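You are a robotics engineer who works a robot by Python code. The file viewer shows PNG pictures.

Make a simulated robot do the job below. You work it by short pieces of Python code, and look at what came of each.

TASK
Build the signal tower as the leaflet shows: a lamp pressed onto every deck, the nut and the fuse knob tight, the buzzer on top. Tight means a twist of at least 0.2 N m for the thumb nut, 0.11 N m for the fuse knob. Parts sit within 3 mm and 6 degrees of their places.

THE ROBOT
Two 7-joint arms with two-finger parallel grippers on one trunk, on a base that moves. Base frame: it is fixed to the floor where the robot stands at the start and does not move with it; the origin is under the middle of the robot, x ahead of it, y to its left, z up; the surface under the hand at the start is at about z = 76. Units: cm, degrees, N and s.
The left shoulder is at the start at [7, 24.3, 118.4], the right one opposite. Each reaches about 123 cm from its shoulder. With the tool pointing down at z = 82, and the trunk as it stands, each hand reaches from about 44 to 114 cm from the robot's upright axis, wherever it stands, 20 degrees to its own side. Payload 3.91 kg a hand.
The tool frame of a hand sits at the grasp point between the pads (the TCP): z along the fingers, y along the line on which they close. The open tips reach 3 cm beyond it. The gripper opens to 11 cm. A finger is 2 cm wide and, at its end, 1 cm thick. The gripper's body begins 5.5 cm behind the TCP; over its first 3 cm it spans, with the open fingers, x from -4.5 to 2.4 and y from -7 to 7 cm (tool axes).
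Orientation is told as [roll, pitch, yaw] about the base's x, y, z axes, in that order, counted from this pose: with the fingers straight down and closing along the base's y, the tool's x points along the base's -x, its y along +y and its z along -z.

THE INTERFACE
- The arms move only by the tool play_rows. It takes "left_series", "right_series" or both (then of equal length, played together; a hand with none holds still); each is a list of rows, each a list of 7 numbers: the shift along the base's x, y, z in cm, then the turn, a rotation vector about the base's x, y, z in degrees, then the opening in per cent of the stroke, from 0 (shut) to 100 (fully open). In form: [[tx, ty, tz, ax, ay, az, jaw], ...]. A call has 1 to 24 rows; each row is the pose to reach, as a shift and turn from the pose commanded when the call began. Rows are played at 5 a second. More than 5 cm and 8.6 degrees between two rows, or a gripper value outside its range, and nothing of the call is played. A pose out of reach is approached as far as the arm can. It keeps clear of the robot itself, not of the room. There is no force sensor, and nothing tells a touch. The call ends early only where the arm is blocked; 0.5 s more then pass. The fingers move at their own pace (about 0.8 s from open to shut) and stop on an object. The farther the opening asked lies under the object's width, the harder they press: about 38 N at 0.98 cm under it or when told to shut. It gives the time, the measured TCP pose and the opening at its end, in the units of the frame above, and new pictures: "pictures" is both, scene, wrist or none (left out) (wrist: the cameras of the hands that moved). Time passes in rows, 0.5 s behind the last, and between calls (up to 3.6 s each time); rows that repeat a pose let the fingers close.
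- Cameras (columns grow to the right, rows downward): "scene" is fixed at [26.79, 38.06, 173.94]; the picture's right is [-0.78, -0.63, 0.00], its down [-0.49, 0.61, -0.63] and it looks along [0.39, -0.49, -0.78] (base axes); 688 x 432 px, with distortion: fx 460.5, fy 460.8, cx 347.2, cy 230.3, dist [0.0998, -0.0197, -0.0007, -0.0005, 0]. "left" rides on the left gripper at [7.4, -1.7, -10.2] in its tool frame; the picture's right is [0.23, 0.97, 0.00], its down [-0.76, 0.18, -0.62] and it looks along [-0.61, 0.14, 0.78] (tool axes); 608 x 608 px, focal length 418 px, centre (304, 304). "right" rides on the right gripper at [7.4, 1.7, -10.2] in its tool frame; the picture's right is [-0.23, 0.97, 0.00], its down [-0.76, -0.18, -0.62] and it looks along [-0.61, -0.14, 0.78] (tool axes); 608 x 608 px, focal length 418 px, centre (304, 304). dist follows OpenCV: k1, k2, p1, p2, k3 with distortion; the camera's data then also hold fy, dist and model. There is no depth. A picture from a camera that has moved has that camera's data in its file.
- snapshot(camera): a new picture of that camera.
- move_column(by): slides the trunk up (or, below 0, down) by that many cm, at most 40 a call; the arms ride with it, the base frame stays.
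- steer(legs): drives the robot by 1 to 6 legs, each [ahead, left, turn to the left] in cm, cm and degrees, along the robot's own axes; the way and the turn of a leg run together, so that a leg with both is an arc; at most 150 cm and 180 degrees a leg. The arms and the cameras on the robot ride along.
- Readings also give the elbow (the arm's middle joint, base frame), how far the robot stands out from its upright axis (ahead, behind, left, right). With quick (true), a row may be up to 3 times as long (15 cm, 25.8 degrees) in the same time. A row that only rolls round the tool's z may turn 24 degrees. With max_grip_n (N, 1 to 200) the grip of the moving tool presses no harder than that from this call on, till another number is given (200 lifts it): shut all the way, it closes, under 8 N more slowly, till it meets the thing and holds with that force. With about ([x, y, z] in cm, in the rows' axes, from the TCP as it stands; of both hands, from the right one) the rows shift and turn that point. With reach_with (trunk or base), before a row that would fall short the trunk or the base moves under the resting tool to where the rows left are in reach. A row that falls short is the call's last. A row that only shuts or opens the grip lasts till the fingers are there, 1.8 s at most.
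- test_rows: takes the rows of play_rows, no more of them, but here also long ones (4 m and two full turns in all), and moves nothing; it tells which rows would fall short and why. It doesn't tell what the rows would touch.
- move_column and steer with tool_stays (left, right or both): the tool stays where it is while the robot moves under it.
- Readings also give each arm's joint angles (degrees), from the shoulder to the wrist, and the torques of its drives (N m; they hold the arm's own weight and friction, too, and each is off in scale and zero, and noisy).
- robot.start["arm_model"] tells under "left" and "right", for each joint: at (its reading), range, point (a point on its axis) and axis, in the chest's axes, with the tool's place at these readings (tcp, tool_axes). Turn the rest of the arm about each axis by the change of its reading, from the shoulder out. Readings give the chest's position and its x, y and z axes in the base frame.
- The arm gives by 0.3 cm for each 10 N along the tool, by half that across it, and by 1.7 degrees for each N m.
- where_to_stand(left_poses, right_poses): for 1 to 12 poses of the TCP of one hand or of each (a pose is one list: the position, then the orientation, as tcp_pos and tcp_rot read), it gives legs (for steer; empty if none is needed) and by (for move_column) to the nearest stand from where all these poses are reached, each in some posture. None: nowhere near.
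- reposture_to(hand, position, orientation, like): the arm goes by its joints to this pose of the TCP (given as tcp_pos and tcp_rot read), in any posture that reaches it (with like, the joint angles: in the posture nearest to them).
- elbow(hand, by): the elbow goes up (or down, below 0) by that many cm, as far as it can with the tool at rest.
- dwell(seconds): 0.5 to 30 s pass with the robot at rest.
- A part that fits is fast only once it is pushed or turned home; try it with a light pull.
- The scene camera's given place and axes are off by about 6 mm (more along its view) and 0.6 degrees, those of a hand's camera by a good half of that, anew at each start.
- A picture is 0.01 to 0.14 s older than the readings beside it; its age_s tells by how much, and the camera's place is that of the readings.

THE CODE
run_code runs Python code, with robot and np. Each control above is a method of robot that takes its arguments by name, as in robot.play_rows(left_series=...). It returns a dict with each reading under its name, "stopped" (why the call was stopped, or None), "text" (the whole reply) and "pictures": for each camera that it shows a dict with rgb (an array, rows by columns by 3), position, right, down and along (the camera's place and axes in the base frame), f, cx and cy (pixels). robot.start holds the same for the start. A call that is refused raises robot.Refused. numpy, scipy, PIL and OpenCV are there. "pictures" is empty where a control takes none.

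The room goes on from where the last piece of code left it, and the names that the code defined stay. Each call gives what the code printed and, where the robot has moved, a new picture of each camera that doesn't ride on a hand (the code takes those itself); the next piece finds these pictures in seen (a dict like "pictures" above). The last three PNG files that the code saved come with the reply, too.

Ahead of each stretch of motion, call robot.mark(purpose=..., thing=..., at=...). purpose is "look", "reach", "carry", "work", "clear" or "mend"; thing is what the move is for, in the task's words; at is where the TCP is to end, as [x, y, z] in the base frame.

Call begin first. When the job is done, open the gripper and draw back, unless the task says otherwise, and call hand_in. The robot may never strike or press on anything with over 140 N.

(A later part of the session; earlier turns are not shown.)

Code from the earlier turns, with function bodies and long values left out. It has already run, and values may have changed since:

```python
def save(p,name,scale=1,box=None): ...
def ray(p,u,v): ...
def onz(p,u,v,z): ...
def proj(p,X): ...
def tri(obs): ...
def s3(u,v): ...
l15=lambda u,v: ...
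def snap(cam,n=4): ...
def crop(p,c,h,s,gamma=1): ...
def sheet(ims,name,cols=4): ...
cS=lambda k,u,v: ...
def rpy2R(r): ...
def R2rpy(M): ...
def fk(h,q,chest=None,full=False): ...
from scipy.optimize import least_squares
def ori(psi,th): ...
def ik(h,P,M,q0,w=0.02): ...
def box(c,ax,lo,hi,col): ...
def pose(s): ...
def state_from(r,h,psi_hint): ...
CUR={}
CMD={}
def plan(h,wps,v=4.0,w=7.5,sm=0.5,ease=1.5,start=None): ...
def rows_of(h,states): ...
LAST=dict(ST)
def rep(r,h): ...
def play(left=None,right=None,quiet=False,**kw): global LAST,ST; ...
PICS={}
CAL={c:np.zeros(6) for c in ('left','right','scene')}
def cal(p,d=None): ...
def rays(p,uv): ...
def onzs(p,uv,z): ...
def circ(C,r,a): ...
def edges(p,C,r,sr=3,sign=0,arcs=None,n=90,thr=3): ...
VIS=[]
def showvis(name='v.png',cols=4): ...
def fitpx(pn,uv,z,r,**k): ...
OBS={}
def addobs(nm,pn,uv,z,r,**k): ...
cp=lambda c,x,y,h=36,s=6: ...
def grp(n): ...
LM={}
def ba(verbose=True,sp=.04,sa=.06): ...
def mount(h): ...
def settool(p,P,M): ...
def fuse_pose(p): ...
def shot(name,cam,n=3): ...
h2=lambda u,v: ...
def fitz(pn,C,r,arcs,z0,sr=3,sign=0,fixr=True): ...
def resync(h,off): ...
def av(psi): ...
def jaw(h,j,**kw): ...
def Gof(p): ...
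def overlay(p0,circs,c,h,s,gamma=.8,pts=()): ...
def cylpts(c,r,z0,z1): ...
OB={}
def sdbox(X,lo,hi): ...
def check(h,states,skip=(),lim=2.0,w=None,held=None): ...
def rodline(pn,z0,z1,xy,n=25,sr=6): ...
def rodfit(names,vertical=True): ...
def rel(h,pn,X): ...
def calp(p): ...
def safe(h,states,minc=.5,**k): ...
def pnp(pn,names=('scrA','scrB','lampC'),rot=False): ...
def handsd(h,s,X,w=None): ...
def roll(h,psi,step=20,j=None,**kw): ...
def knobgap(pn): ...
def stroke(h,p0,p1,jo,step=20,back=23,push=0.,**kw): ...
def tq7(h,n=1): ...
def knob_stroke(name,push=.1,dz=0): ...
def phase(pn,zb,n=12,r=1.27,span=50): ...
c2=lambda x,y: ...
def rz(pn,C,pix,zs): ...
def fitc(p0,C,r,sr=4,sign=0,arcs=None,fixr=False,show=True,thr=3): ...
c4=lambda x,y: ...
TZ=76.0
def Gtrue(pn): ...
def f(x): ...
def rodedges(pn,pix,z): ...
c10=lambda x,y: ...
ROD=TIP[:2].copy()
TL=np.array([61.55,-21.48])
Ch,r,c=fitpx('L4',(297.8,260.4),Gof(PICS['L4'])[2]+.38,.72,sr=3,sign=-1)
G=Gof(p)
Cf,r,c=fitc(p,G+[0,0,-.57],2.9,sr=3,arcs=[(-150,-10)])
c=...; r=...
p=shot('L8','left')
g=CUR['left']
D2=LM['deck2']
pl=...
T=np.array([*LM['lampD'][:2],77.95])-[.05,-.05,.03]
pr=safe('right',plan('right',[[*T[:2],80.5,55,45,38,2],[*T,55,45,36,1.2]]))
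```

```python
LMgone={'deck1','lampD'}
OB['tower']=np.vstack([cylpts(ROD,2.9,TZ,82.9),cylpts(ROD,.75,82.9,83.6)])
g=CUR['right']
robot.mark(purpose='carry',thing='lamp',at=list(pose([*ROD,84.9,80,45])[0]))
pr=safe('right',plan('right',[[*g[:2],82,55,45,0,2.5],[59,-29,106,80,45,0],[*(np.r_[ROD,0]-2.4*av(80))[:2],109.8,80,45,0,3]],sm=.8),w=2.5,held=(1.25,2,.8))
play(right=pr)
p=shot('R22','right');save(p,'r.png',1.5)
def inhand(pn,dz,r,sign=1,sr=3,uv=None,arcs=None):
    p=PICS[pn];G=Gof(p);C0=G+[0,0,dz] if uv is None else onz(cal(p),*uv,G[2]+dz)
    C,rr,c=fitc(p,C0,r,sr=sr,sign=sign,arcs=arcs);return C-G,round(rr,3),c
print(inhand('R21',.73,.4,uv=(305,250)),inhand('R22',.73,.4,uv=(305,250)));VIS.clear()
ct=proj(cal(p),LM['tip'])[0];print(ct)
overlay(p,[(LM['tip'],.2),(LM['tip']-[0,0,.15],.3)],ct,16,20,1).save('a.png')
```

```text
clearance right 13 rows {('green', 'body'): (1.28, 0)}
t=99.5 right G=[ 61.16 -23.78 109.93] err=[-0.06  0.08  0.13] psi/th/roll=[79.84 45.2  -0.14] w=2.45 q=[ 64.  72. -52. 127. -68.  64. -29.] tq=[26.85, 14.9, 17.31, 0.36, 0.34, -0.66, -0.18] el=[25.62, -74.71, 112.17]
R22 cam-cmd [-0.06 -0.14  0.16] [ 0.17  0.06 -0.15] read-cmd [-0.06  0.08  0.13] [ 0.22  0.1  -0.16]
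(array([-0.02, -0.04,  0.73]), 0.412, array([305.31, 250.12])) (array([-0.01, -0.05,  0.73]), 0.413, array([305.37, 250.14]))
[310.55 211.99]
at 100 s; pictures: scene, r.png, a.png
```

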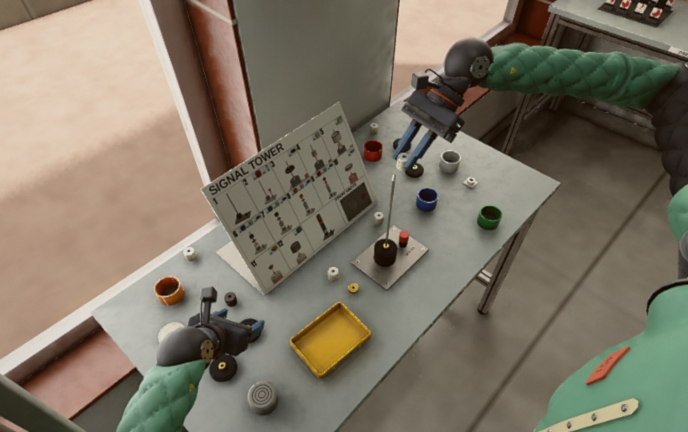

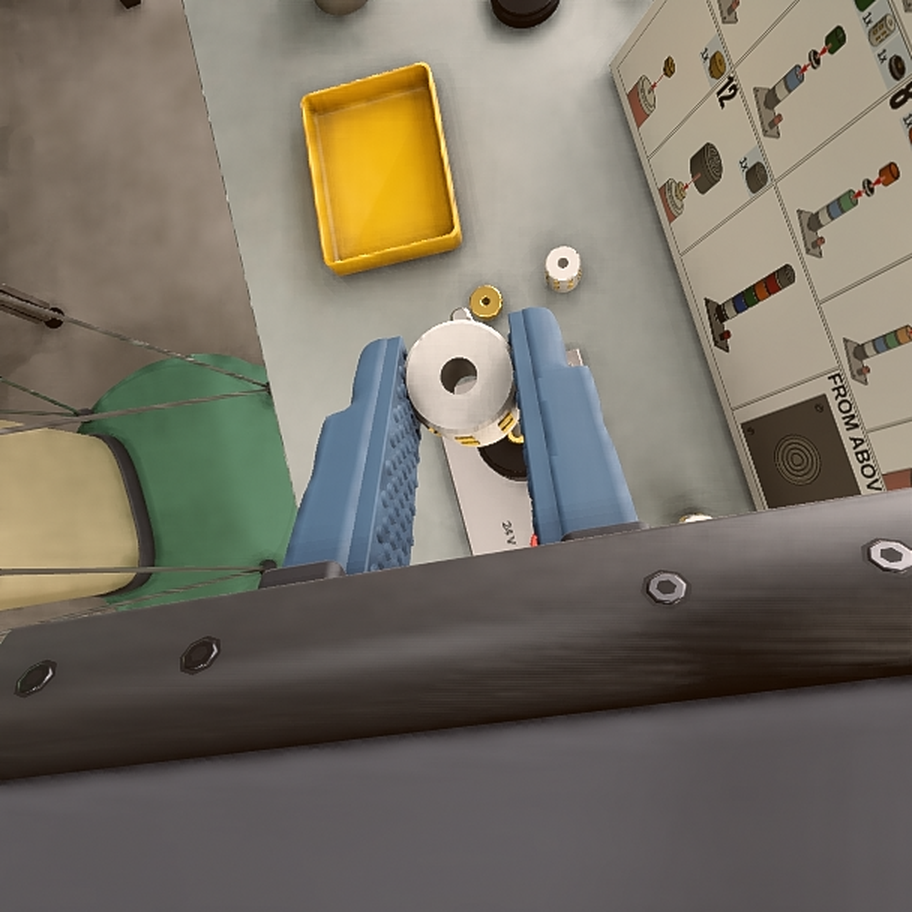

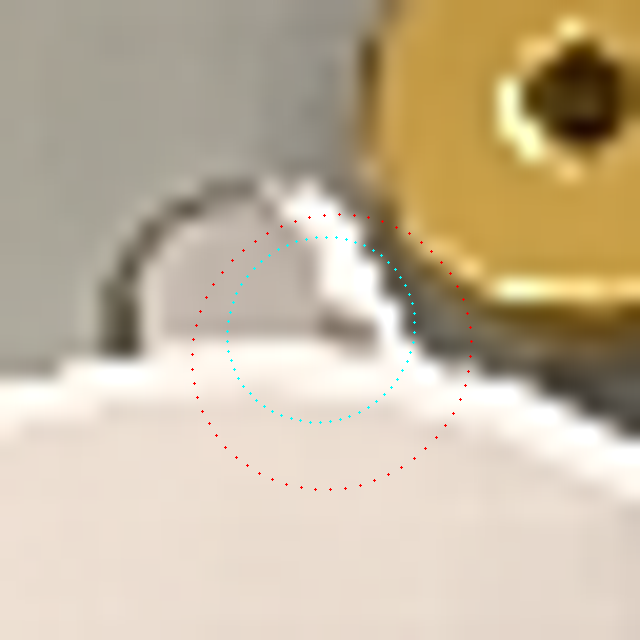

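```python
OBS[('tip','R22')]=cp(np.round(ct),237,290,16,20)
addobs('lampB','R22',l15(563,263),78.71,.38,sr=2,sign=1);addobs('nut','R22',l15(486,300),77.4,.3,sr=1.5,sign=1)
addobs('dark','L9',(177/1.2,135/1.2),78.71,.4,sr=2,sign=1);addobs('deck2','L9',(339/1.2,319/1.2),77.98,.345,sr=2,sign=1);VIS.clear()
ba(True,sp=.06,sa=.08)
print('R22 true-cmd',Gtrue('R22')-PICS['R22']['cur'][:3])
p=PICS['R22'];print(onz(cal(p),*OBS[('tip','R22')],LM['tip'][2])-Gof(p)+p['cur'][:3])
```

```text
lampB R22 [68.9  -9.99 78.71] 0.38 [374.87 174.84]
nut R22 [ 62.63 -10.03  77.4 ] 0.284 [323.61 200.41]
dark L9 [83.44 10.51 78.71] 0.401 [147.75 112.82]
deck2 L9 [74.58 13.38 77.98] 0.335 [283.2  266.46]
CAL {'left': array([ 0.18, -0.14, -0.49,  0.15,  0.16,  0.42]), 'right': array([-0.13,  0.08, -0.37, -0.12,  0.04, -0.09]), 'scene': array([-0.01,  0.23,  0.87,  0.16,  0.35,  0.02])} sd [0.03 0.05 0.07 0.1  0.09 0.08 0.03 0.05 0.06 0.09 0.08 0.08] z [78.72 77.98 79.81] [0.06 0.09 0.08] finger [0.98 2.91 0.1 ]
{'blue': array([ 64.18, -45.42,  79.82]), 'cap': array([87.09, 24.44, 77.48]), 'clear': array([ 67.2 , -62.85,  79.81]), 'dark': array([83.44, 10.53, 78.72]), 'deck1': array([70.39,  3.5 , 77.98]), 'deck2': array([74.58, 13.39, 77.98]), 'deck3': array([72.45, 22.71, 77.99]), 'deck4': array([ 74.17, -54.29,  77.99]), 'deck5': array([ 83.35, -61.36,  77.98]), 'fuse': array([ 58.46, -60.33,  80.19]), 'fusetop': array([ 61.  , -28.88,  80.66]), 'green': array([ 47.52, -50.21,  79.81]), 'hblack': array([ 60.97, -28.93,  78.96]), 'holder': array([ 61.  , -28.9 ,  79.33]), 'knob': array([ 50.07, -31.76,  77.98]), 'lampA': array([101.26,   7.83,  78.72]), 'lampB': array([ 69.01, -10.04,  78.72]), 'lampC': array([ 70.89, -31.72,  78.72]), 'lampD': array([ 50.41, -39.51,  78.72]), 'lampE': array([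 94.5 , -61.61,  78.72]), 'nut': array([ 62.74, -10.07,  77.41]), 'orange': array([96.13, 17.94, 79.81]), 'red': array([ 88.12, -52.35,  79.81]), 'scrA': array([ 65.59, -31.61,  77.16]), 'scrB': array([ 56.01, -30.84,  77.16]), 'scrC': array([ 66.75, -17.06,  77.17]), 'tip': array([ 61.6 , -21.46, 107.34])}
{('R0', -1, -1): array([0.44, 0.88]), ('R0', -1, 1): array([ 0.09, -1.1 ]), ('L0', 1, -1): array([-0.8 , -0.12]), ('L0', -1, -1): array([-0.13, -2.73]), ('R2', 1, -1): array([ 0.12, -0.86]), ('R2', 1, 1): array([-0.5,  0.9]), ('L2', 1, 1): array([-1.62, -0.74]), ('L2', -1, 1): array([-0.77,  0.27]), ('L2', 1, -1): array([0.49, 0.85])}
{'L0': array([-0.01, -0.01, -0.  ,  0.01, -0.02,  0.  ]), 'R0': array([-0.02, -0.  ,  0.04, -0.01, -0.02, -0.05]), 'R1': array([ 0.02,  0.05, -0.02, -0.03,  0.02,  0.06]), 'R2': array([-0.04, -0.04, -0.02,  0.02, -0.03, -0.01]), 'R4': array([-0.02, -0.02,  0.03,  0.01, -0.01,  0.01]), 'R6': array([ 0.02, -0.03, -0.04,  0.02,  0.02, -0.  ]), 'R8': array([ 0.07,  0.02, -0.01, -0.01,  0.02,  0.02]), 'L2': array([-0.01,  0.04,  0.02, -0.03, -0.01,  0.01]), 'R10': array([-0.01, -0.  , -0.01,  0.  , -0.01, -0.  ]), 'R11': array([ 0.  ,  0.  ,  0.04, -0.01,  0.01, -0.02]), 'R20': array([ 0.03,  0.01, -0.  , -0.01,  0.02,  0.02]), 'L4': array([ 0.09, -0.05, -0.01,  0.03,  0.03,  0.01]), 'L6': array([ 0.04,  0.06,  0.01, -0.02,  0.03,  0.01]), 'L7': array([ 0.06,  0.03, -0.02, -0.01,  0.04, -0.01]), 'L9': array([-0.01,  0.  , -0.  , -0.  , -0.  , -0.  ]), 'R22': array([ 0.08, -0.  , -0.  ,  0.  ,  0.03,  0.01])}
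R22 true-cmd [ 0.02 -0.05  0.14]
[ 61.57 -21.4  107.19]
at 100 s; pictures: none, as the robot has not moved
```

```python
TIP=LM['tip'].copy();ROD=TIP[:2].copy();RTOP=TIP[2];OB['rod']=cylpts(ROD,.3,80,RTOP)
TR=np.array([61.585,-21.37])
play(right=safe('right',plan('right',[[*TR,109.65,80,45,0,1.5],[*TR,109.2,80,45,0,.4],[*TR,107.8,80,45,0,.45]],sm=.25),w=2.5))
p=shot('R23','right');print(inhand('R23',.73,.4,uv=(305,250)));VIS.clear()
crop(p,(305,255),50,7,.8).save('a.png')
```

```text
clearance right 8 rows {('rod', 'finger'): (0.92, 4)}
t=101.4 right G=[ 61.66 -21.41 107.74] err=[ 0.07 -0.04 -0.06] psi/th/roll=[79.84 45.2  -0.14] w=2.45 q=[ 64.  70. -55. 128. -71.  63. -27.] tq=[28.74, 13.73, 17.07, 0.35, 0.32, -0.57, -0.11] el=[27.78, -73.76, 111.3]
R23 cam-cmd [ 0.03 -0.08  0.08] [ 0.17  0.04 -0.24] read-cmd [ 0.07 -0.05 -0.06] [ 0.22  0.1  -0.16]
(array([-0.01, -0.06,  0.73]), 0.412, array([305.34, 250.11]))
at 101 s; pictures: scene, a.png
```

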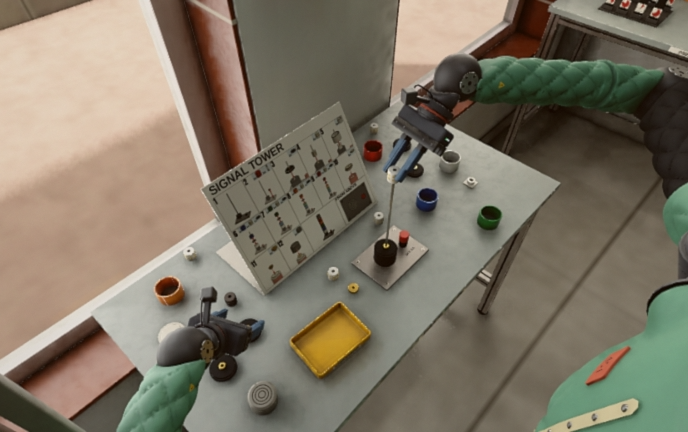

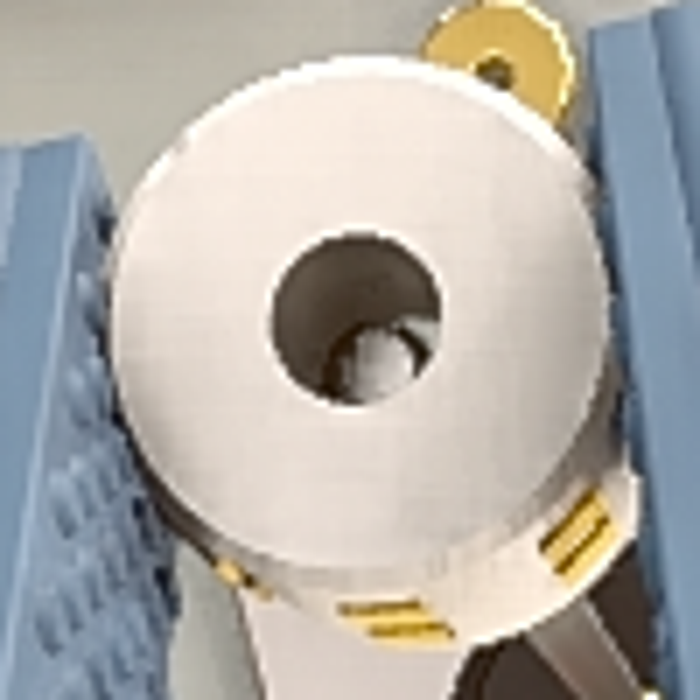

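```python
TRb=np.array([61.60,-21.38])
play(right=safe('right',plan('right',[[*TRb,86.8,80,45,0,2.2],[*TRb,84.85,80,45,0,.5]],sm=.4),w=2.5,skip=('tower',)))
p=shot('R24','right');save(p,'r.png',1.5);print(inhand('R24',.73,.4,uv=(305,250)));VIS.clear()
pnp('R24',('scrC','scrD','nut','lampB','scrA','lampC')) if False else None
LM['scrD']=onz(calp(PICS['R4']),*OBS[('scrD','R4')],77.16)
def pnp(pn,names,show=True):
    p=PICS[pn];R_={'scr':.125,'lam':.4,'dec':.345,'nut':.3,'dar':.4};uv=[];X=[];used=[]
    for n in names:
        c=proj(cal(p),LM[n])[0]
        if not(6<c[0]<602 and 6<c[1]<400): continue
        d=LM[n]-cal(p)['position'];ln=np.linalg.norm(d);pts=cal(p)['position']+d*np.linspace(.15,.95,60)[:,None]
        D=handsd(p['cam'],np.r_[p['cur'][:5],0],pts,w=p['w'])
        if min(D['finger'].min(),D['body'].min())<.15: continue
        if min(np.linalg.norm(pts[pts[:,2]<TOPZ][:,:2]-ROD,axis=1).min(initial=9),9)<3.1: continue
        C,r,c=fitc(p,LM[n],R_[n[:3]],sr=3,sign=1,show=show)
        if abs(r/R_[n[:3]]-1)<.2: uv.append(c);X.append(LM[n]);used.append(n)
    q=cal(p)
    if not X: print('no marks');return Gof(p)
    def f(x):
        q2=cal(p,CAL[p['cam']]+np.r_[0,0,0,x[3:]]);q2['position']=q['position']+x[:3];return np.r_[(proj(q2,X)-uv).ravel()/.4,x[:3]/.3,x[3:]/.08]
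    s=least_squares(f,np.zeros(6),loss='soft_l1');G=Gof(p)+s.x[:3];print(pn,used,'true G',G,'minus cmd',G-p['cur'][:3],'res',np.abs(s.fun[:-6]*.4).max().round(2));return G
TOPZ=83
MARKS=['scrA','scrB','scrC','scrD','nut','lampB','lampC']
pnp('R24',MARKS);showvis()
```

```text
clearance right 15 rows {('rod', 'finger'): (0.92, 0), ('rod', 'cam'): (1.38, 14)}
t=104.9 right G=[ 61.57 -21.32  84.9 ] err=[-0.03  0.06  0.05] psi/th/roll=[79.97 44.9  -0.07] w=2.45 q=[ 49.  69. -64. 124. -84.  48. -38.] tq=[27.24, 20.81, 16.88, 4.86, -0.22, -0.59, -0.14] el=[25.46, -73.41, 104.39]
R24 cam-cmd [ 0.   -0.03  0.08] [-0.09  0.06  0.04] read-cmd [-0.02  0.06  0.06] [-0.09  0.09 -0.03]
(array([-0.01, -0.05,  0.73]), 0.42, array([305.09, 250.  ]))
R24 ['scrC', 'scrD', 'nut', 'lampB'] true G [ 61.63 -21.42  84.89] minus cmd [ 0.03 -0.04  0.04] res 0.17
at 105 s; pictures: scene, r.png, v.png
```

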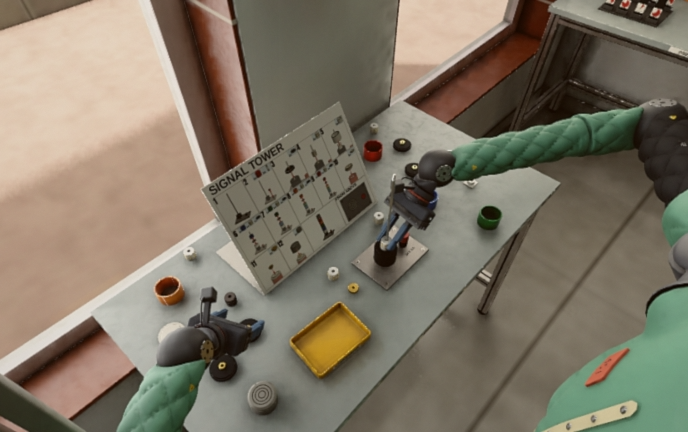

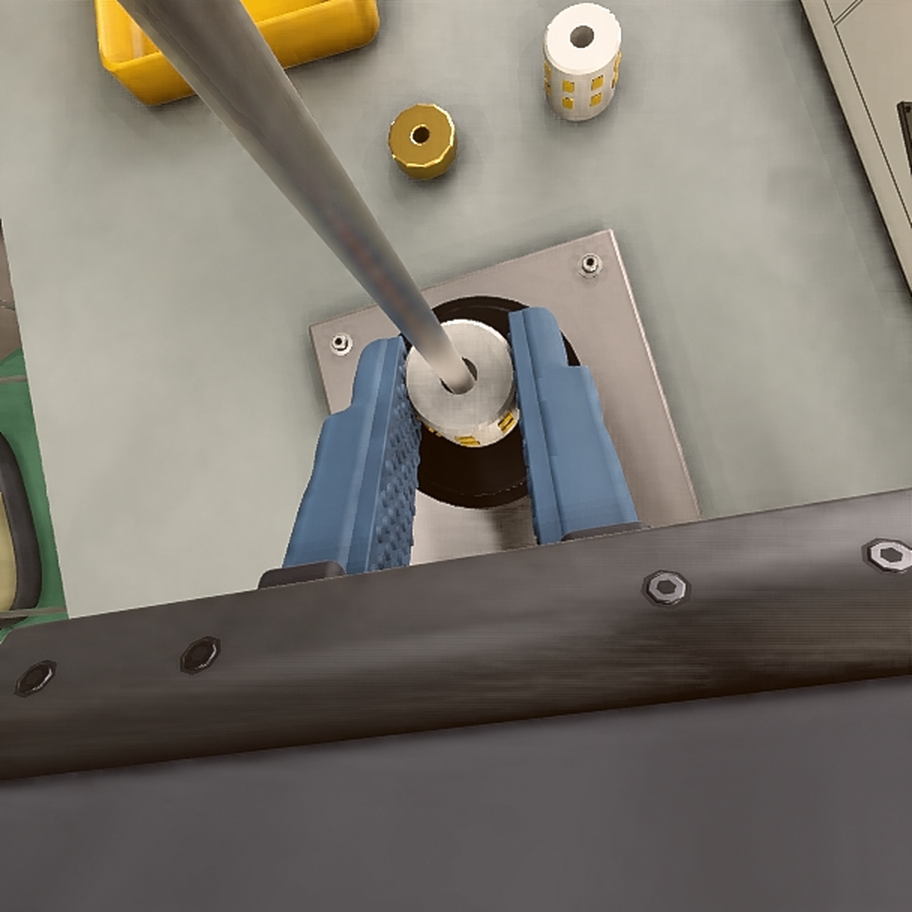

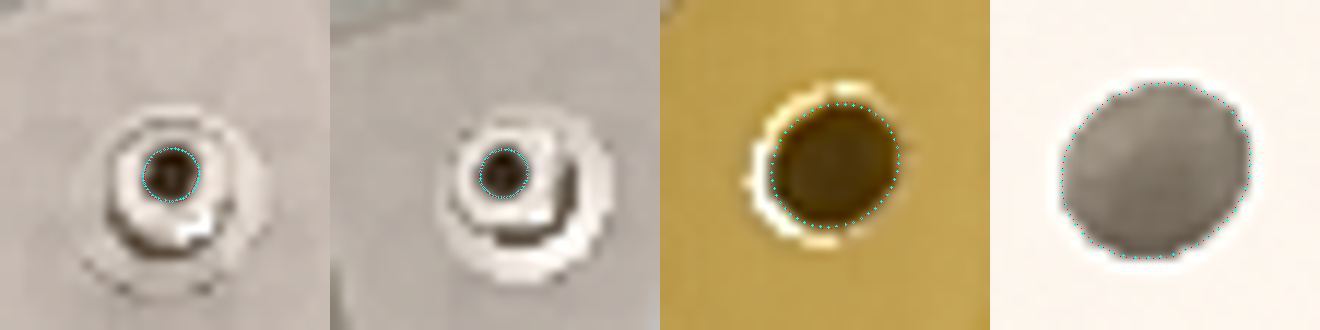

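```python
def deckz(pn,z0,show=True):
    "height of the deck flange's top from its front rim, given the rod's axis"
    p=PICS[pn];psi=p['cur'][3];s=1 if p['cam']=='right' else -1;G=Gof(p)
    C,r,c=fitc(p,[G[0],G[1],z0],2.9,sr=5,arcs=[(psi+s*10-14,psi+s*10+14)],fixr=True,show=False)
    pc=cal(p);E=edges(pc,C,2.9,2,0,[(psi+s*10-14,psi+s*10+14)],n=360)
    C2,_,_=fitc(p,[G[0],G[1],z0-.7],2.9,sr=5,arcs=[(psi+180-s*3-14,psi+180-s*3+14)],fixr=True,show=False)
    E2=edges(pc,C2,2.9,2,0,[(psi+180-s*3-14,psi+180-s*3+14)],n=360)
    f=lambda x:np.r_[np.linalg.norm(onzs(pc,E,x[0])[:,:2]-G[:2]-x[1]*av(psi)[:2],axis=1)-2.9,np.linalg.norm(onzs(pc,E2,x[0]-.05)[:,:2]-G[:2]-x[1]*av(psi)[:2],axis=1)-2.9]
    so=least_squares(f,[z0,0],loss='soft_l1',f_scale=.02)
    if show: VIS.append(overlay(p,[([*(G[:2]+so.x[1]*av(psi)[:2]),so.x[0]],2.9)],(312,268),85,3,.6))
    return round(float(so.x[0]-G[2]),3),round(float(so.x[1]),3),float(np.median(E[:,1]).round(2)),float(np.median(E2[:,1]).round(2))
print(deckz('R24',82.6));showvis()
```

```text
(-2.335, -0.046, 200.71, 337.9)
at 105 s; pictures: v.png
```

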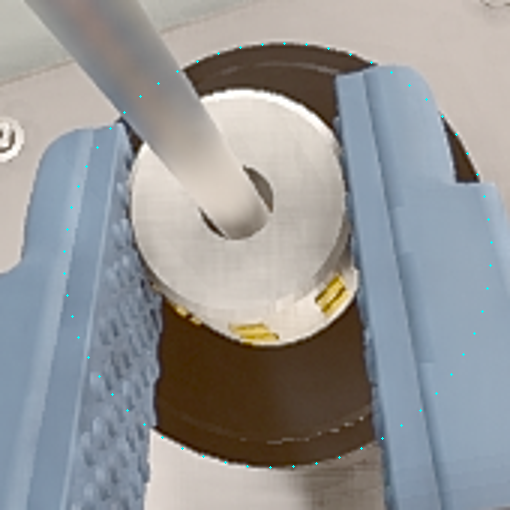

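```python
robot.mark(purpose='work',thing='lamp',at=list(pose([*ROD,84.85,80,45])[0]))
a=av(80)
play(right=plan('right',[[*(TRb+.15*a[:2]),84.35,80,45,0,.25]],ease=.5))
p=shot('R25','right');print(inhand('R25',.73,.4,uv=(305,250)));VIS.clear()
pnp('R25',MARKS,False);print(deckz('R25',82.6));showvis()
```

```text
t=105.6 right G=[ 61.58 -21.3   84.9 ] err=[-0.04 -0.07  0.55] psi/th/roll=[79.97 44.9  -0.07] w=2.45 q=[ 49.  68. -64. 124. -84.  48. -38.] tq=[19.95, 18.42, 11.1, 2.88, -0.7, 0.02, -0.19] el=[25.29, -73.43, 104.13]
R25 cam-cmd [-0.02 -0.16  0.58] [-0.16  0.04  0.02] read-cmd [-0.04 -0.06  0.56] [-0.09  0.09 -0.03]
(array([-0.01, -0.04,  0.73]), 0.421, array([305.03, 249.97]))
R25 ['scrC', 'scrD', 'nut', 'lampB'] true G [ 61.64 -21.4   84.87] minus cmd [ 0.02 -0.17  0.52] res 0.13
(-2.298, -0.064, 200.68, 338.27)
at 106 s; pictures: scene, v.png
```

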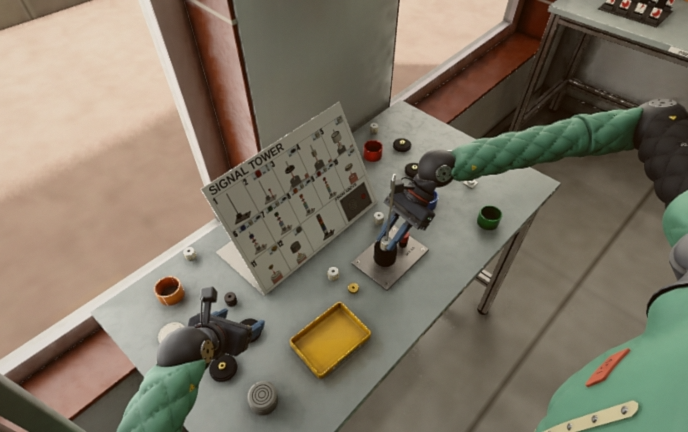

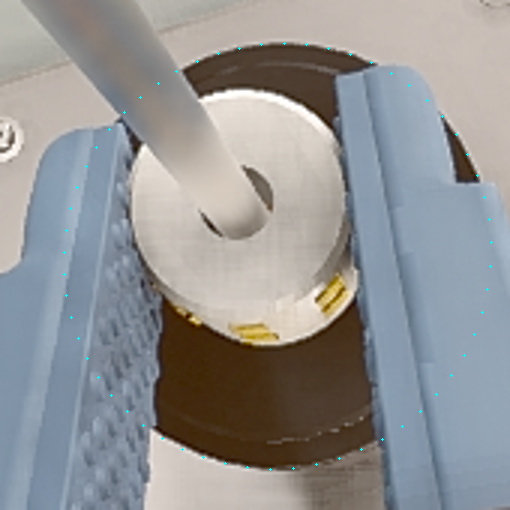

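```python
play(right=plan('right',[[*TRb,85.45,80,45,0,.5]],ease=.5))
p=shot('R26','right');print(inhand('R26',.73,.4,uv=(305,250)));VIS.clear()
pnp('R26',MARKS,False);print(deckz('R26',83.0));showvis()
```

```text
t=106.6 right G=[ 61.48 -21.42  85.43] err=[-0.12 -0.04 -0.02] psi/th/roll=[79.9 44.9 -0. ] w=2.45 q=[ 49.  69. -64. 124. -84.  49. -38.] tq=[27.76, 20.55, 18.27, 4.97, 0.15, -1.03, -0.17] el=[25.4, -73.35, 104.53]
R26 cam-cmd [ 0.02  0.03 -0.  ] [-0.2  0.1  0. ] read-cmd [-0.12 -0.04 -0.01] [-0.1   0.02 -0.1 ]
(array([-0.02, -0.04,  0.73]), 0.423, array([304.95, 249.99]))
R26 ['scrC', 'scrD', 'nut', 'lampB'] true G [ 61.64 -21.37  85.46] minus cmd [0.04 0.01 0.01] res 0.07
(-2.143, -0.126, 200.68, 339.42)
at 107 s; pictures: scene, v.png
```

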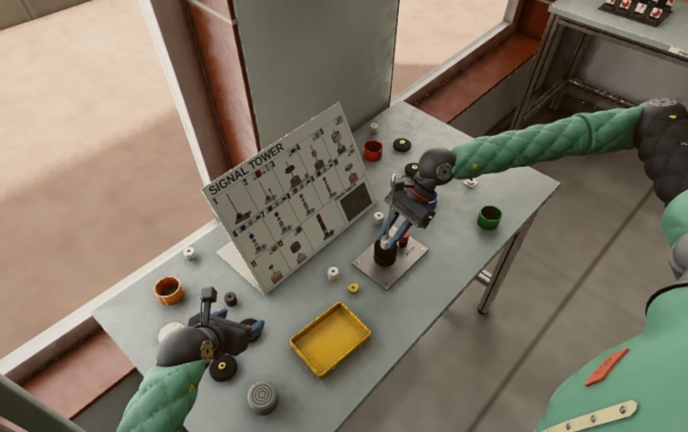

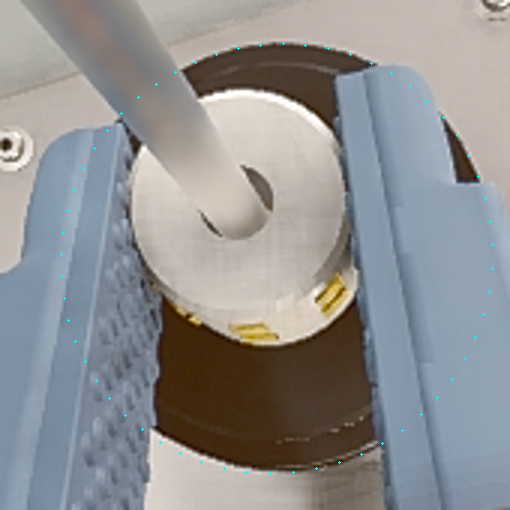

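```python
play(right=plan('right',[[*TRb,84.78,80,45,0,.5]],ease=.5),quiet=True)
OFF={'left':np.array([.06,.03,.08]),'right':np.array([.03,-.04,.05])}
def settower(z,kind):
    global TOPZ
    TOPZ=z
    if kind=='lamp': OB['tower']=np.vstack([cylpts(ROD,2.9,TZ,z-2.72),cylpts(ROD,1.25,z-2.7,z)])
    else: OB['tower']=cylpts(ROD,2.9,TZ,z)
settower(85.62,'lamp')
def leave(h,jo,what,back=4.5,up=2.0):
    g=CUR[h];w=[*(g[:3]-back*av(g[3])+[0,0,up]),g[3],g[4],jo,2.5]
    robot.mark(purpose='clear',thing=what,at=list(pose(w)[0]));jaw(h,jo,quiet=True);return w
def grasp_wps(h,X,gz,psi,jo,hi=4.0):
    T=np.array([X[0],X[1],gz])-OFF[h]
    return [[*(T[:2]-.8*av(psi)[:2]),T[2]+hi+2,psi,45,jo],[*T[:2],T[2]+2,psi,45,jo,2.2],[*T,psi,45,jo,1.4]]
w=leave('right',40,'lamp')
del OB['clear']
wp=[w,[63.5,-45,88,80,45,70]]+grasp_wps('right',LM['clear'],78.9,80,70)
pr=plan('right',wp);OB['clear']=cylpts(LM['clear'],2.87,TZ,79.8);safe('right',pr,minc=.4);del OB['clear']
robot.mark(purpose='reach',thing='clear lens',at=list(pose(wp[-1])[0]))
play(right=pr);jaw('right',0,max_grip_n=15)
p=shot('R27','right');save(p,'r.png',1.5)
print(inhand('R27',.9,2.87,sign=0,arcs=[(40,120),(220,300)]));showvis()
```

```text
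clearance right 17 rows {('tower', 'finger'): (0.67, 0), ('rod', 'finger'): (1.89, 0), ('rod', 'cam'): (1.62, 0), ('clear', 'finger'): (0.99, 16)}
t=112.4 right G=[ 67.16 -62.65  79.11] err=[-0.01  0.16  0.26] psi/th/roll=[79.84 45.1  -0.14] w=7.62 q=[ 42.  80. -60.  86. -48.  67. -94.] tq=[24.13, 35.04, 18.28, 1.39, 0.55, 0.01, -0.12] el=[16.7, -77.18, 110.41]
t=113.8 right G=[ 67.38 -62.89  79.1 ] err=[ 0.21 -0.08  0.25] psi/th/roll=[79.88 45.2  -0.28] w=5.75 q=[ 42.  80. -60.  86. -48.  67. -94.] tq=[23.66, 34.6, 18.36, 1.53, 0.69, 0.21, -0.17] el=[16.59, -76.76, 110.38]
R27 cam-cmd [ 0.13 -0.02  0.07] [ 0.2   0.16 -0.11] read-cmd [ 0.22 -0.08  0.25] [ 0.25  0.24 -0.12]
(array([0.01, 0.04, 0.9 ]), 2.871, array([303.83, 246.07]))
at 114 s; pictures: scene, r.png, v.png
```

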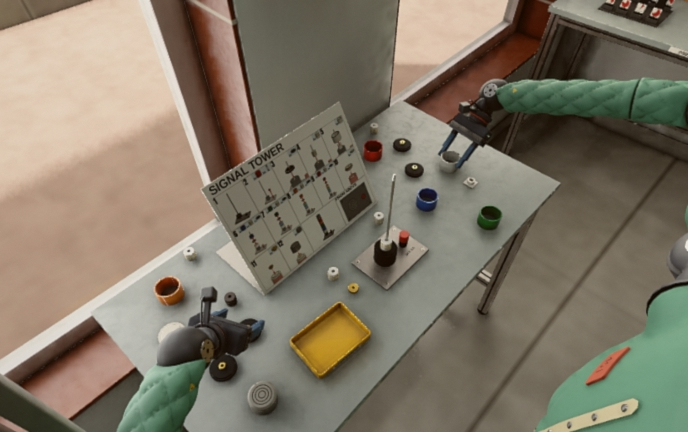

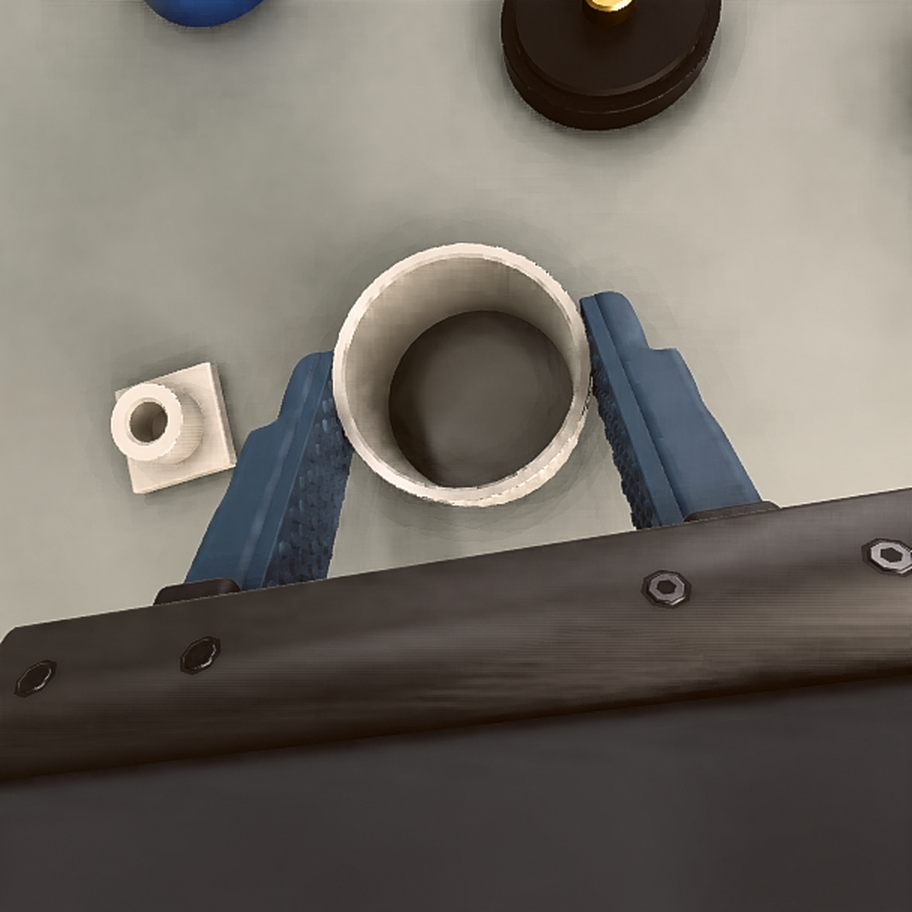

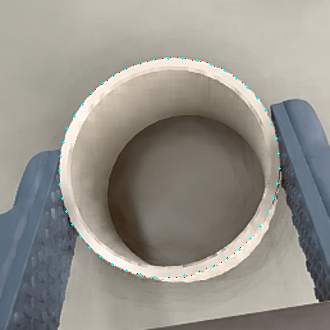

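```python
def ringcheck(h,states,below,rin,rout):
    "least gap between a held ring and the rod"
    st=[CUR[h]]+list(states);st=[a+(b-a)*t for a,b in zip(st[:-1],st[1:]) for t in np.linspace(.1,1,10)];m=9
    for s in st:
        d=np.linalg.norm(s[:2]-ROD);lat=max(d-rout-.3,rin-d-.3);m=min(m,max(lat,s[2]-below-RTOP))
    print('ring gap',round(m,2));assert m>.45;return states
AX={'right':np.array([61.585,-21.42]),'left':np.array([61.555,-21.47])}   # commands that put G on the rod's axis
def lens_path(h,psi,off,zseat,via=()):
    g=CUR[h];T=AX[h]-off[:2];a=av(psi)[:2]
    wp=[[*g[:2],g[2]+4.5,g[3],45,0,2.5],*via,[*(T-6.5*a),110.8,psi,45,0],[*(T-2.5*a),111.8,psi,45,0,3],[*T,111.2,psi,45,0,2.2],[*T,zseat+2.0,psi,45,0,3.2],[*T,zseat,psi,45,0,.7]]
    return ringcheck(h,safe(h,plan(h,wp,sm=.45),w=5.8,held=(2.9,2.9,.9),skip=('tower',)),2.9,2.55,2.9)
pr=lens_path('right',80,np.array([.01,.04]),85.38)
T=np.array([*LM['deck2'][:2],77.62])-OFF['left'];del OB['deck2']
pl=safe('left',plan('left',[[*T[:2],80,-70,45,68,2.5],[*T,-70,45,66,1.5]]))
pl=[CUR['left'].copy()]*(len(pr)-len(pl))+pl
robot.mark(purpose='carry',thing='clear lens',at=list(pose(pr[-1])[0]))
play(right=pr,left=pl)
p=shot('R28','right');save(p,'r.png',1.5);pnp('R28',MARKS,False)
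print(inhand('R28',.9,2.87,sign=0,arcs=[(30,80),(220,300)]));VIS.clear()
crop(shot('S6','scene'),(388,240),30,10,.8).save('a.png')
```

```text
clearance right 28 rows {('rod', 'cam'): (1.45, 24)}
ring gap 1.06
clearance left 5 rows {}
t=121.1 left G=[74.55 13.31 77.56] err=[ 0.02 -0.05  0.02] psi/th/roll=[-69.89  44.7   -0.21] w=7.26 q=[ 71.  54. -95. 109. -91.  32. -23.] tq=[39.35, 6.91, 16.18, 5.81, 0.15, -0.37, 0.0] el=[39.87, 65.65, 107.17]
t=121.1 right G=[ 61.61 -21.51  85.59] err=[ 0.04 -0.05  0.21] psi/th/roll=[80.04 44.9  -0.14] w=5.74 q=[ 47.  68. -62. 124. -84.  49. -38.] tq=[25.52, 21.67, 16.41, 5.18, 0.24, -0.22, -0.1] el=[25.01, -73.06, 104.03]
R28 cam-cmd [-0.07 -0.03  0.17] [ 0.01 -0.01 -0.02] read-cmd [ 0.04 -0.05  0.22] [-0.07  0.16  0.04]
R28 ['scrC', 'nut', 'lampB'] true G [ 61.61 -21.44  85.56] minus cmd [0.04 0.02 0.18] res 0.07
(array([0.01, 0.06, 0.9 ]), 2.874, array([303.9 , 245.64]))
at 121 s; pictures: scene, r.png, a.png
```

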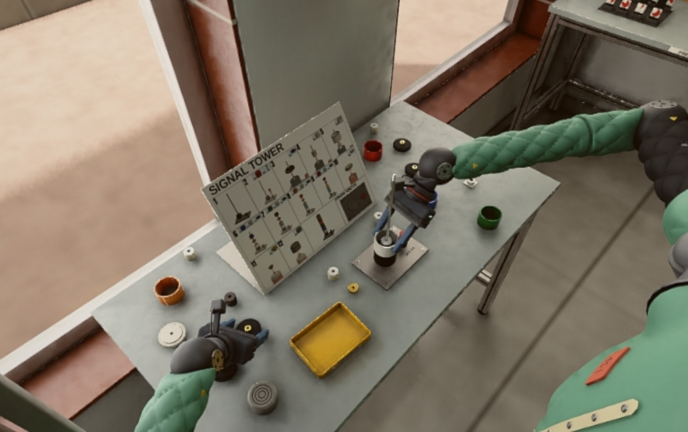

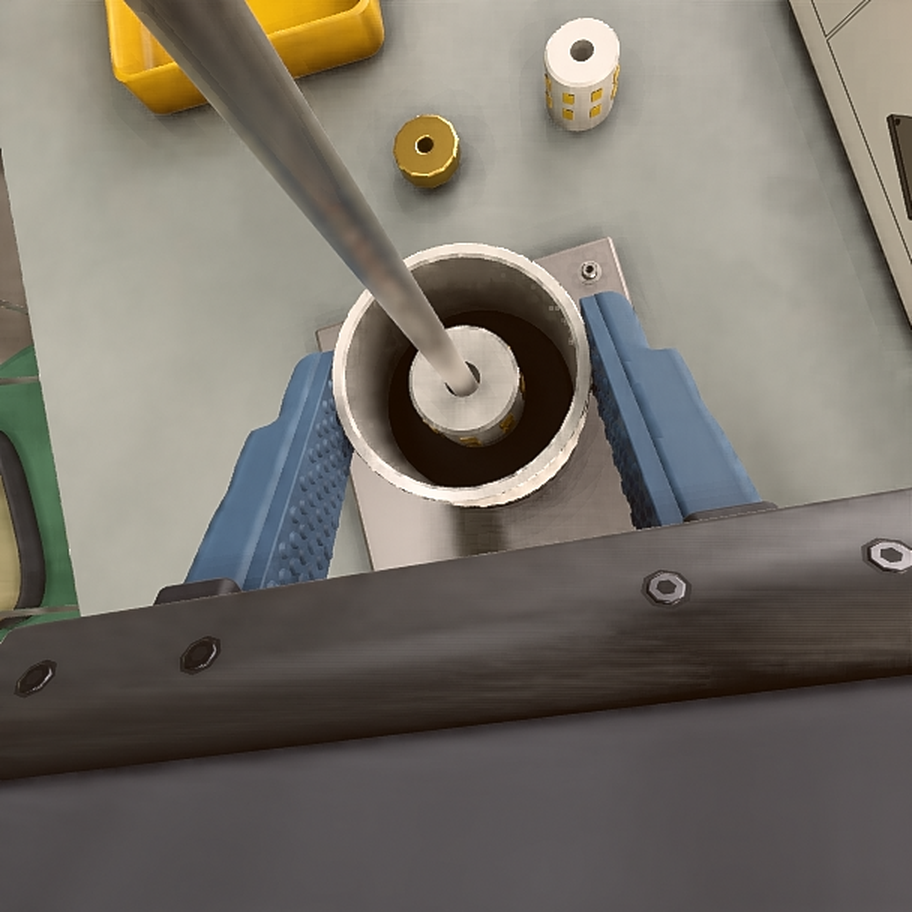

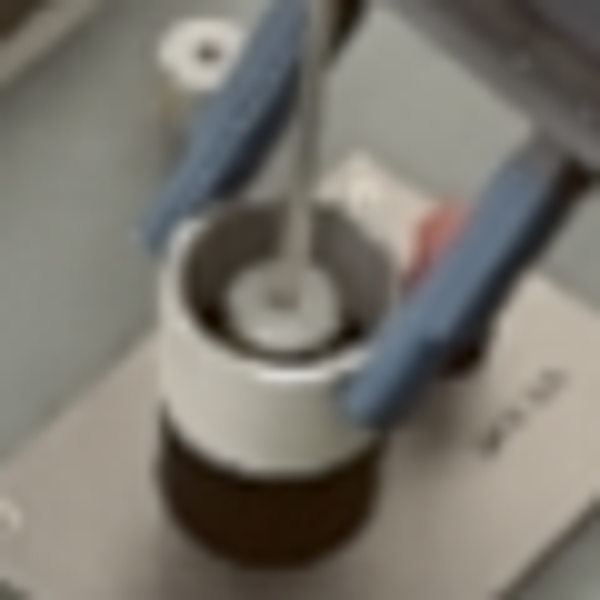

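```python
settower(86.4,'lens')
sl=CUR['left'].copy();sl[5]=0;sr_=CUR['right'].copy();sr_[5]=68
robot.mark(purpose='reach',thing='deck',at=list(CMD['left'][0]))
play(left=[sl],right=[sr_],max_grip_n=20)
p=shot('L10','left');ih=inhand('L10',.37,.345);print(ih);VIS.clear()
def deck_path(h,psi,off,via=()):
    g=CUR[h];T=AX[h]-off[:2];a=av(psi)[:2]
    wp=[[*g[:2],g[2]+4.5,g[3],45,0,2.5],*via,[*(T-6.5*a),108.6,psi,45,0],[*(T-2.5*a),110.2,psi,45,0,2.6],[*T,109.7,psi,45,0,1.4],[*T,109.3,psi,45,0,.3],[*T,108.4,psi,45,0,.35]]
    pp=safe(h,plan(h,wp,sm=.35),w=5.8,held=(2.9,1.62,.4))
    ringcheck(h,[s for s in pp if np.linalg.norm(s[:2]-T)>.3],1.62,0,2.9)
    return pp
pl=deck_path('left',-80,ih[0],via=[[68,2,97,-75,45,0]])
g=CUR['right'];w=[*(g[:3]-5*av(80)+[0,0,2]),80,45,68,2.5]
wp=[w,[68,-32,86.5,72,45,42]]+grasp_wps('right',LM['lampC'],77.95,70,38)[1:]
pr=safe('right',plan('right',wp),minc=.4);del OB['lampC']
robot.mark(purpose='carry',thing='deck',at=list(pose([*ROD,87.7,-80,45])[0]))
play(left=pl,right=pr)
def deckview(pn,ref):
    p=PICS[pn];a,b=inhand(pn,.37,.345),inhand(ref,.37,.345);VIS.clear();print('hole',a,'shift px',a[2]-b[2])
    sheet([crop(p,a[2],22,10,.7),crop(p,a[2],110,2,.7)],'a.png',2);return np.linalg.norm(a[2]-b[2])
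shot('L11','left');deckview('L11','L10');crop(shot('R29','right'),(304,250),80,3).save('r.png')
```

```text
t=122.5 left G=[74.57 13.25 77.58] err=[ 0.05 -0.11  0.04] psi/th/roll=[-69.99  45.1   -0.21] w=5.47 q=[ 71.  54. -95. 108. -91.  32. -24.] tq=[36.9, 7.59, 14.57, 5.85, 0.36, -0.33, 0.19] el=[40.17, 65.64, 107.21]
t=122.5 right G=[ 61.62 -21.6   85.5 ] err=[ 0.05 -0.14  0.12] psi/th/roll=[80.04 45.1  -0.14] w=7.53 q=[ 47.  68. -62. 124. -84.  49. -38.] tq=[26.41, 21.0, 16.83, 5.25, 0.26, -0.47, -0.08] el=[24.8, -73.33, 104.08]
L10 cam-cmd [0.19 0.12 0.03] [ 0.1  -0.16 -0.17] read-cmd [ 0.04 -0.11  0.04] [-0.02 -0.23  0.01]
(array([ 0.02, -0.06,  0.37]), 0.346, array([298.4 , 258.23]))
clearance left 22 rows {}
ring gap 0.68
clearance right 11 rows {('tower', 'finger'): (0.86, 0), ('rod', 'cam'): (1.76, 0), ('lampC', 'finger'): (0.64, 8), ('leaflet', 'finger'): (1.99, 10)}
t=127.4 left G=[ 61.63 -21.51 108.32] err=[ 0.09 -0.1  -0.08] psi/th/roll=[-79.86  44.7   -0.14] w=5.47 q=[ 94.  25. -87. 118. -99.  49.  19.] tq=[46.35, -0.45, 15.83, 0.27, 0.2, -0.8, 0.03] el=[57.49, 43.29, 121.96]
t=127.4 right G=[ 70.9  -31.75  77.97] err=[ 0.04 -0.07  0.07] psi/th/roll=[70.07 45.   -0.07] w=4.15 q=[ 44.  68. -62. 109. -78.  45. -48.] tq=[28.38, 24.69, 18.37, 5.77, 0.38, -0.4, -0.1] el=[24.6, -73.67, 102.81]
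L11 cam-cmd [ 0.21 -0.15 -0.06] [ 0.34 -0.14  0.  ] read-cmd [ 0.09 -0.11 -0.07] [ 0.32 -0.09  0.14]
hole (array([ 0.01, -0.06,  0.37]), 0.347, array([298.38, 258.23])) shift px [-0.02  0.  ]
R29 cam-cmd [-0.1   0.06  0.04] [0.17 0.13 0.11] read-cmd [ 0.05 -0.07  0.07] [0.02 0.07 0.07]
at 127 s; pictures: scene, a.png, r.png
```

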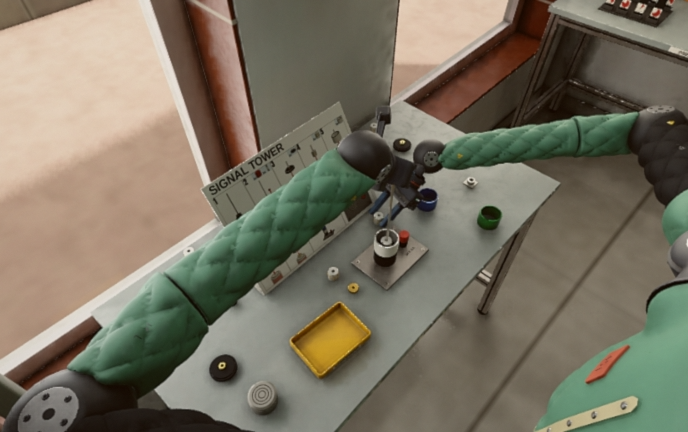

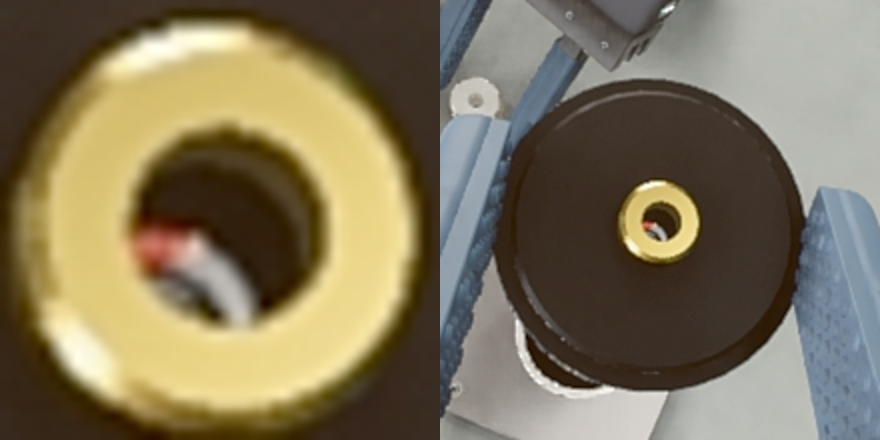

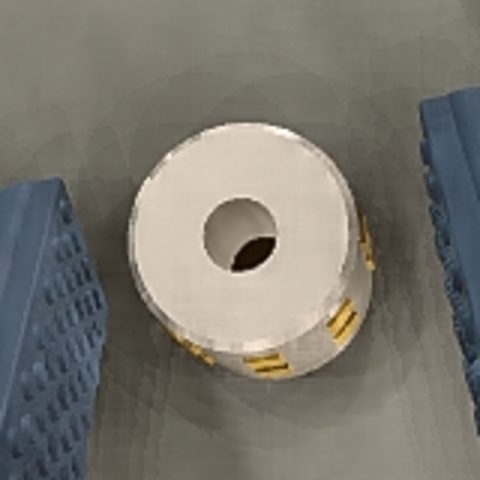

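```python
def slide(h,zseat):
    g=CUR[h];return safe(h,plan(h,[[*g[:2],106.8,g[3],45,0,.8],[*g[:2],zseat+1.5,g[3],45,0,2.4],[*g[:2],zseat,g[3],45,0,.6]],sm=.4),w=LAST[h+'_width'],skip=('tower',))
play(left=slide('left',87.62))
p=shot('L12','left');MARKS=['scrA','scrB','scrC','scrD','nut','lampB'];pnp('L12',MARKS,False);deckview('L12','L10')
sl=CUR['left'].copy();sl[5]=68;sr_=CUR['right'].copy();sr_[5]=0
robot.mark(purpose='reach',thing='lamp',at=list(CMD['right'][0]))
play(left=[sl],right=[sr_],max_grip_n=30)
p=shot('R30','right');ihr=inhand('R30',.73,.4,uv=(305,250));print(ihr);VIS.clear();save(shot('L13','left'),'l.png',1.2)
```

```text
clearance left 14 rows {('rod', 'cam'): (1.51, 12)}
t=130.4 left G=[ 61.67 -21.42  87.83] err=[ 0.13 -0.    0.21] psi/th/roll=[-79.93  45.2   -0.07] w=5.47 q=[  80.   24.  -97.  116. -118.   41.   20.] tq=[41.06, -1.13, 13.69, 4.61, 0.02, 0.36, 0.1] el=[56.83, 43.29, 108.87]
L12 cam-cmd [ 0.07 -0.18  0.25] [-0.16 -0.1  -0.  ] read-cmd [0.13 0.   0.21] [-0.18 -0.1   0.07]
L12 ['scrB'] true G [ 61.59 -21.41  87.82] minus cmd [0.06 0.01 0.2 ] res 0.01
hole (array([ 0.01, -0.06,  0.37]), 0.357, array([298.33, 258.18])) shift px [-0.06 -0.05]
t=131.7 left G=[ 61.56 -21.51  87.51] err=[ 0.02 -0.09 -0.11] psi/th/roll=[-79.93  45.2   -0.07] w=7.45 q=[  80.   24.  -97.  116. -118.   41.   20.] tq=[47.68, -1.99, 16.17, 4.33, -0.03, -0.54, 0.24] el=[57.08, 43.14, 108.95]
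t=131.7 right G=[ 70.92 -31.77  78.01] err=[ 0.06 -0.09  0.11] psi/th/roll=[70.23 45.    0.07] w=2.45 q=[ 44.  68. -62. 109. -79.  45. -48.] tq=[27.04, 23.85, 17.11, 5.15, -0.06, -0.33, -0.06] el=[24.61, -73.24, 103.23]
R30 cam-cmd [-0.05 -0.06  0.08] [ 0.05 -0.08  0.24] read-cmd [ 0.07 -0.09  0.11] [-0.02 -0.07  0.23]
(array([0.01, 0.04, 0.73]), 0.414, array([304.54, 247.34]))
L13 cam-cmd [ 0.17 -0.06 -0.06] [-0.1  -0.13 -0.  ] read-cmd [ 0.02 -0.09 -0.11] [-0.18 -0.1   0.07]
at 132 s; pictures: scene, a.png, l.png
```

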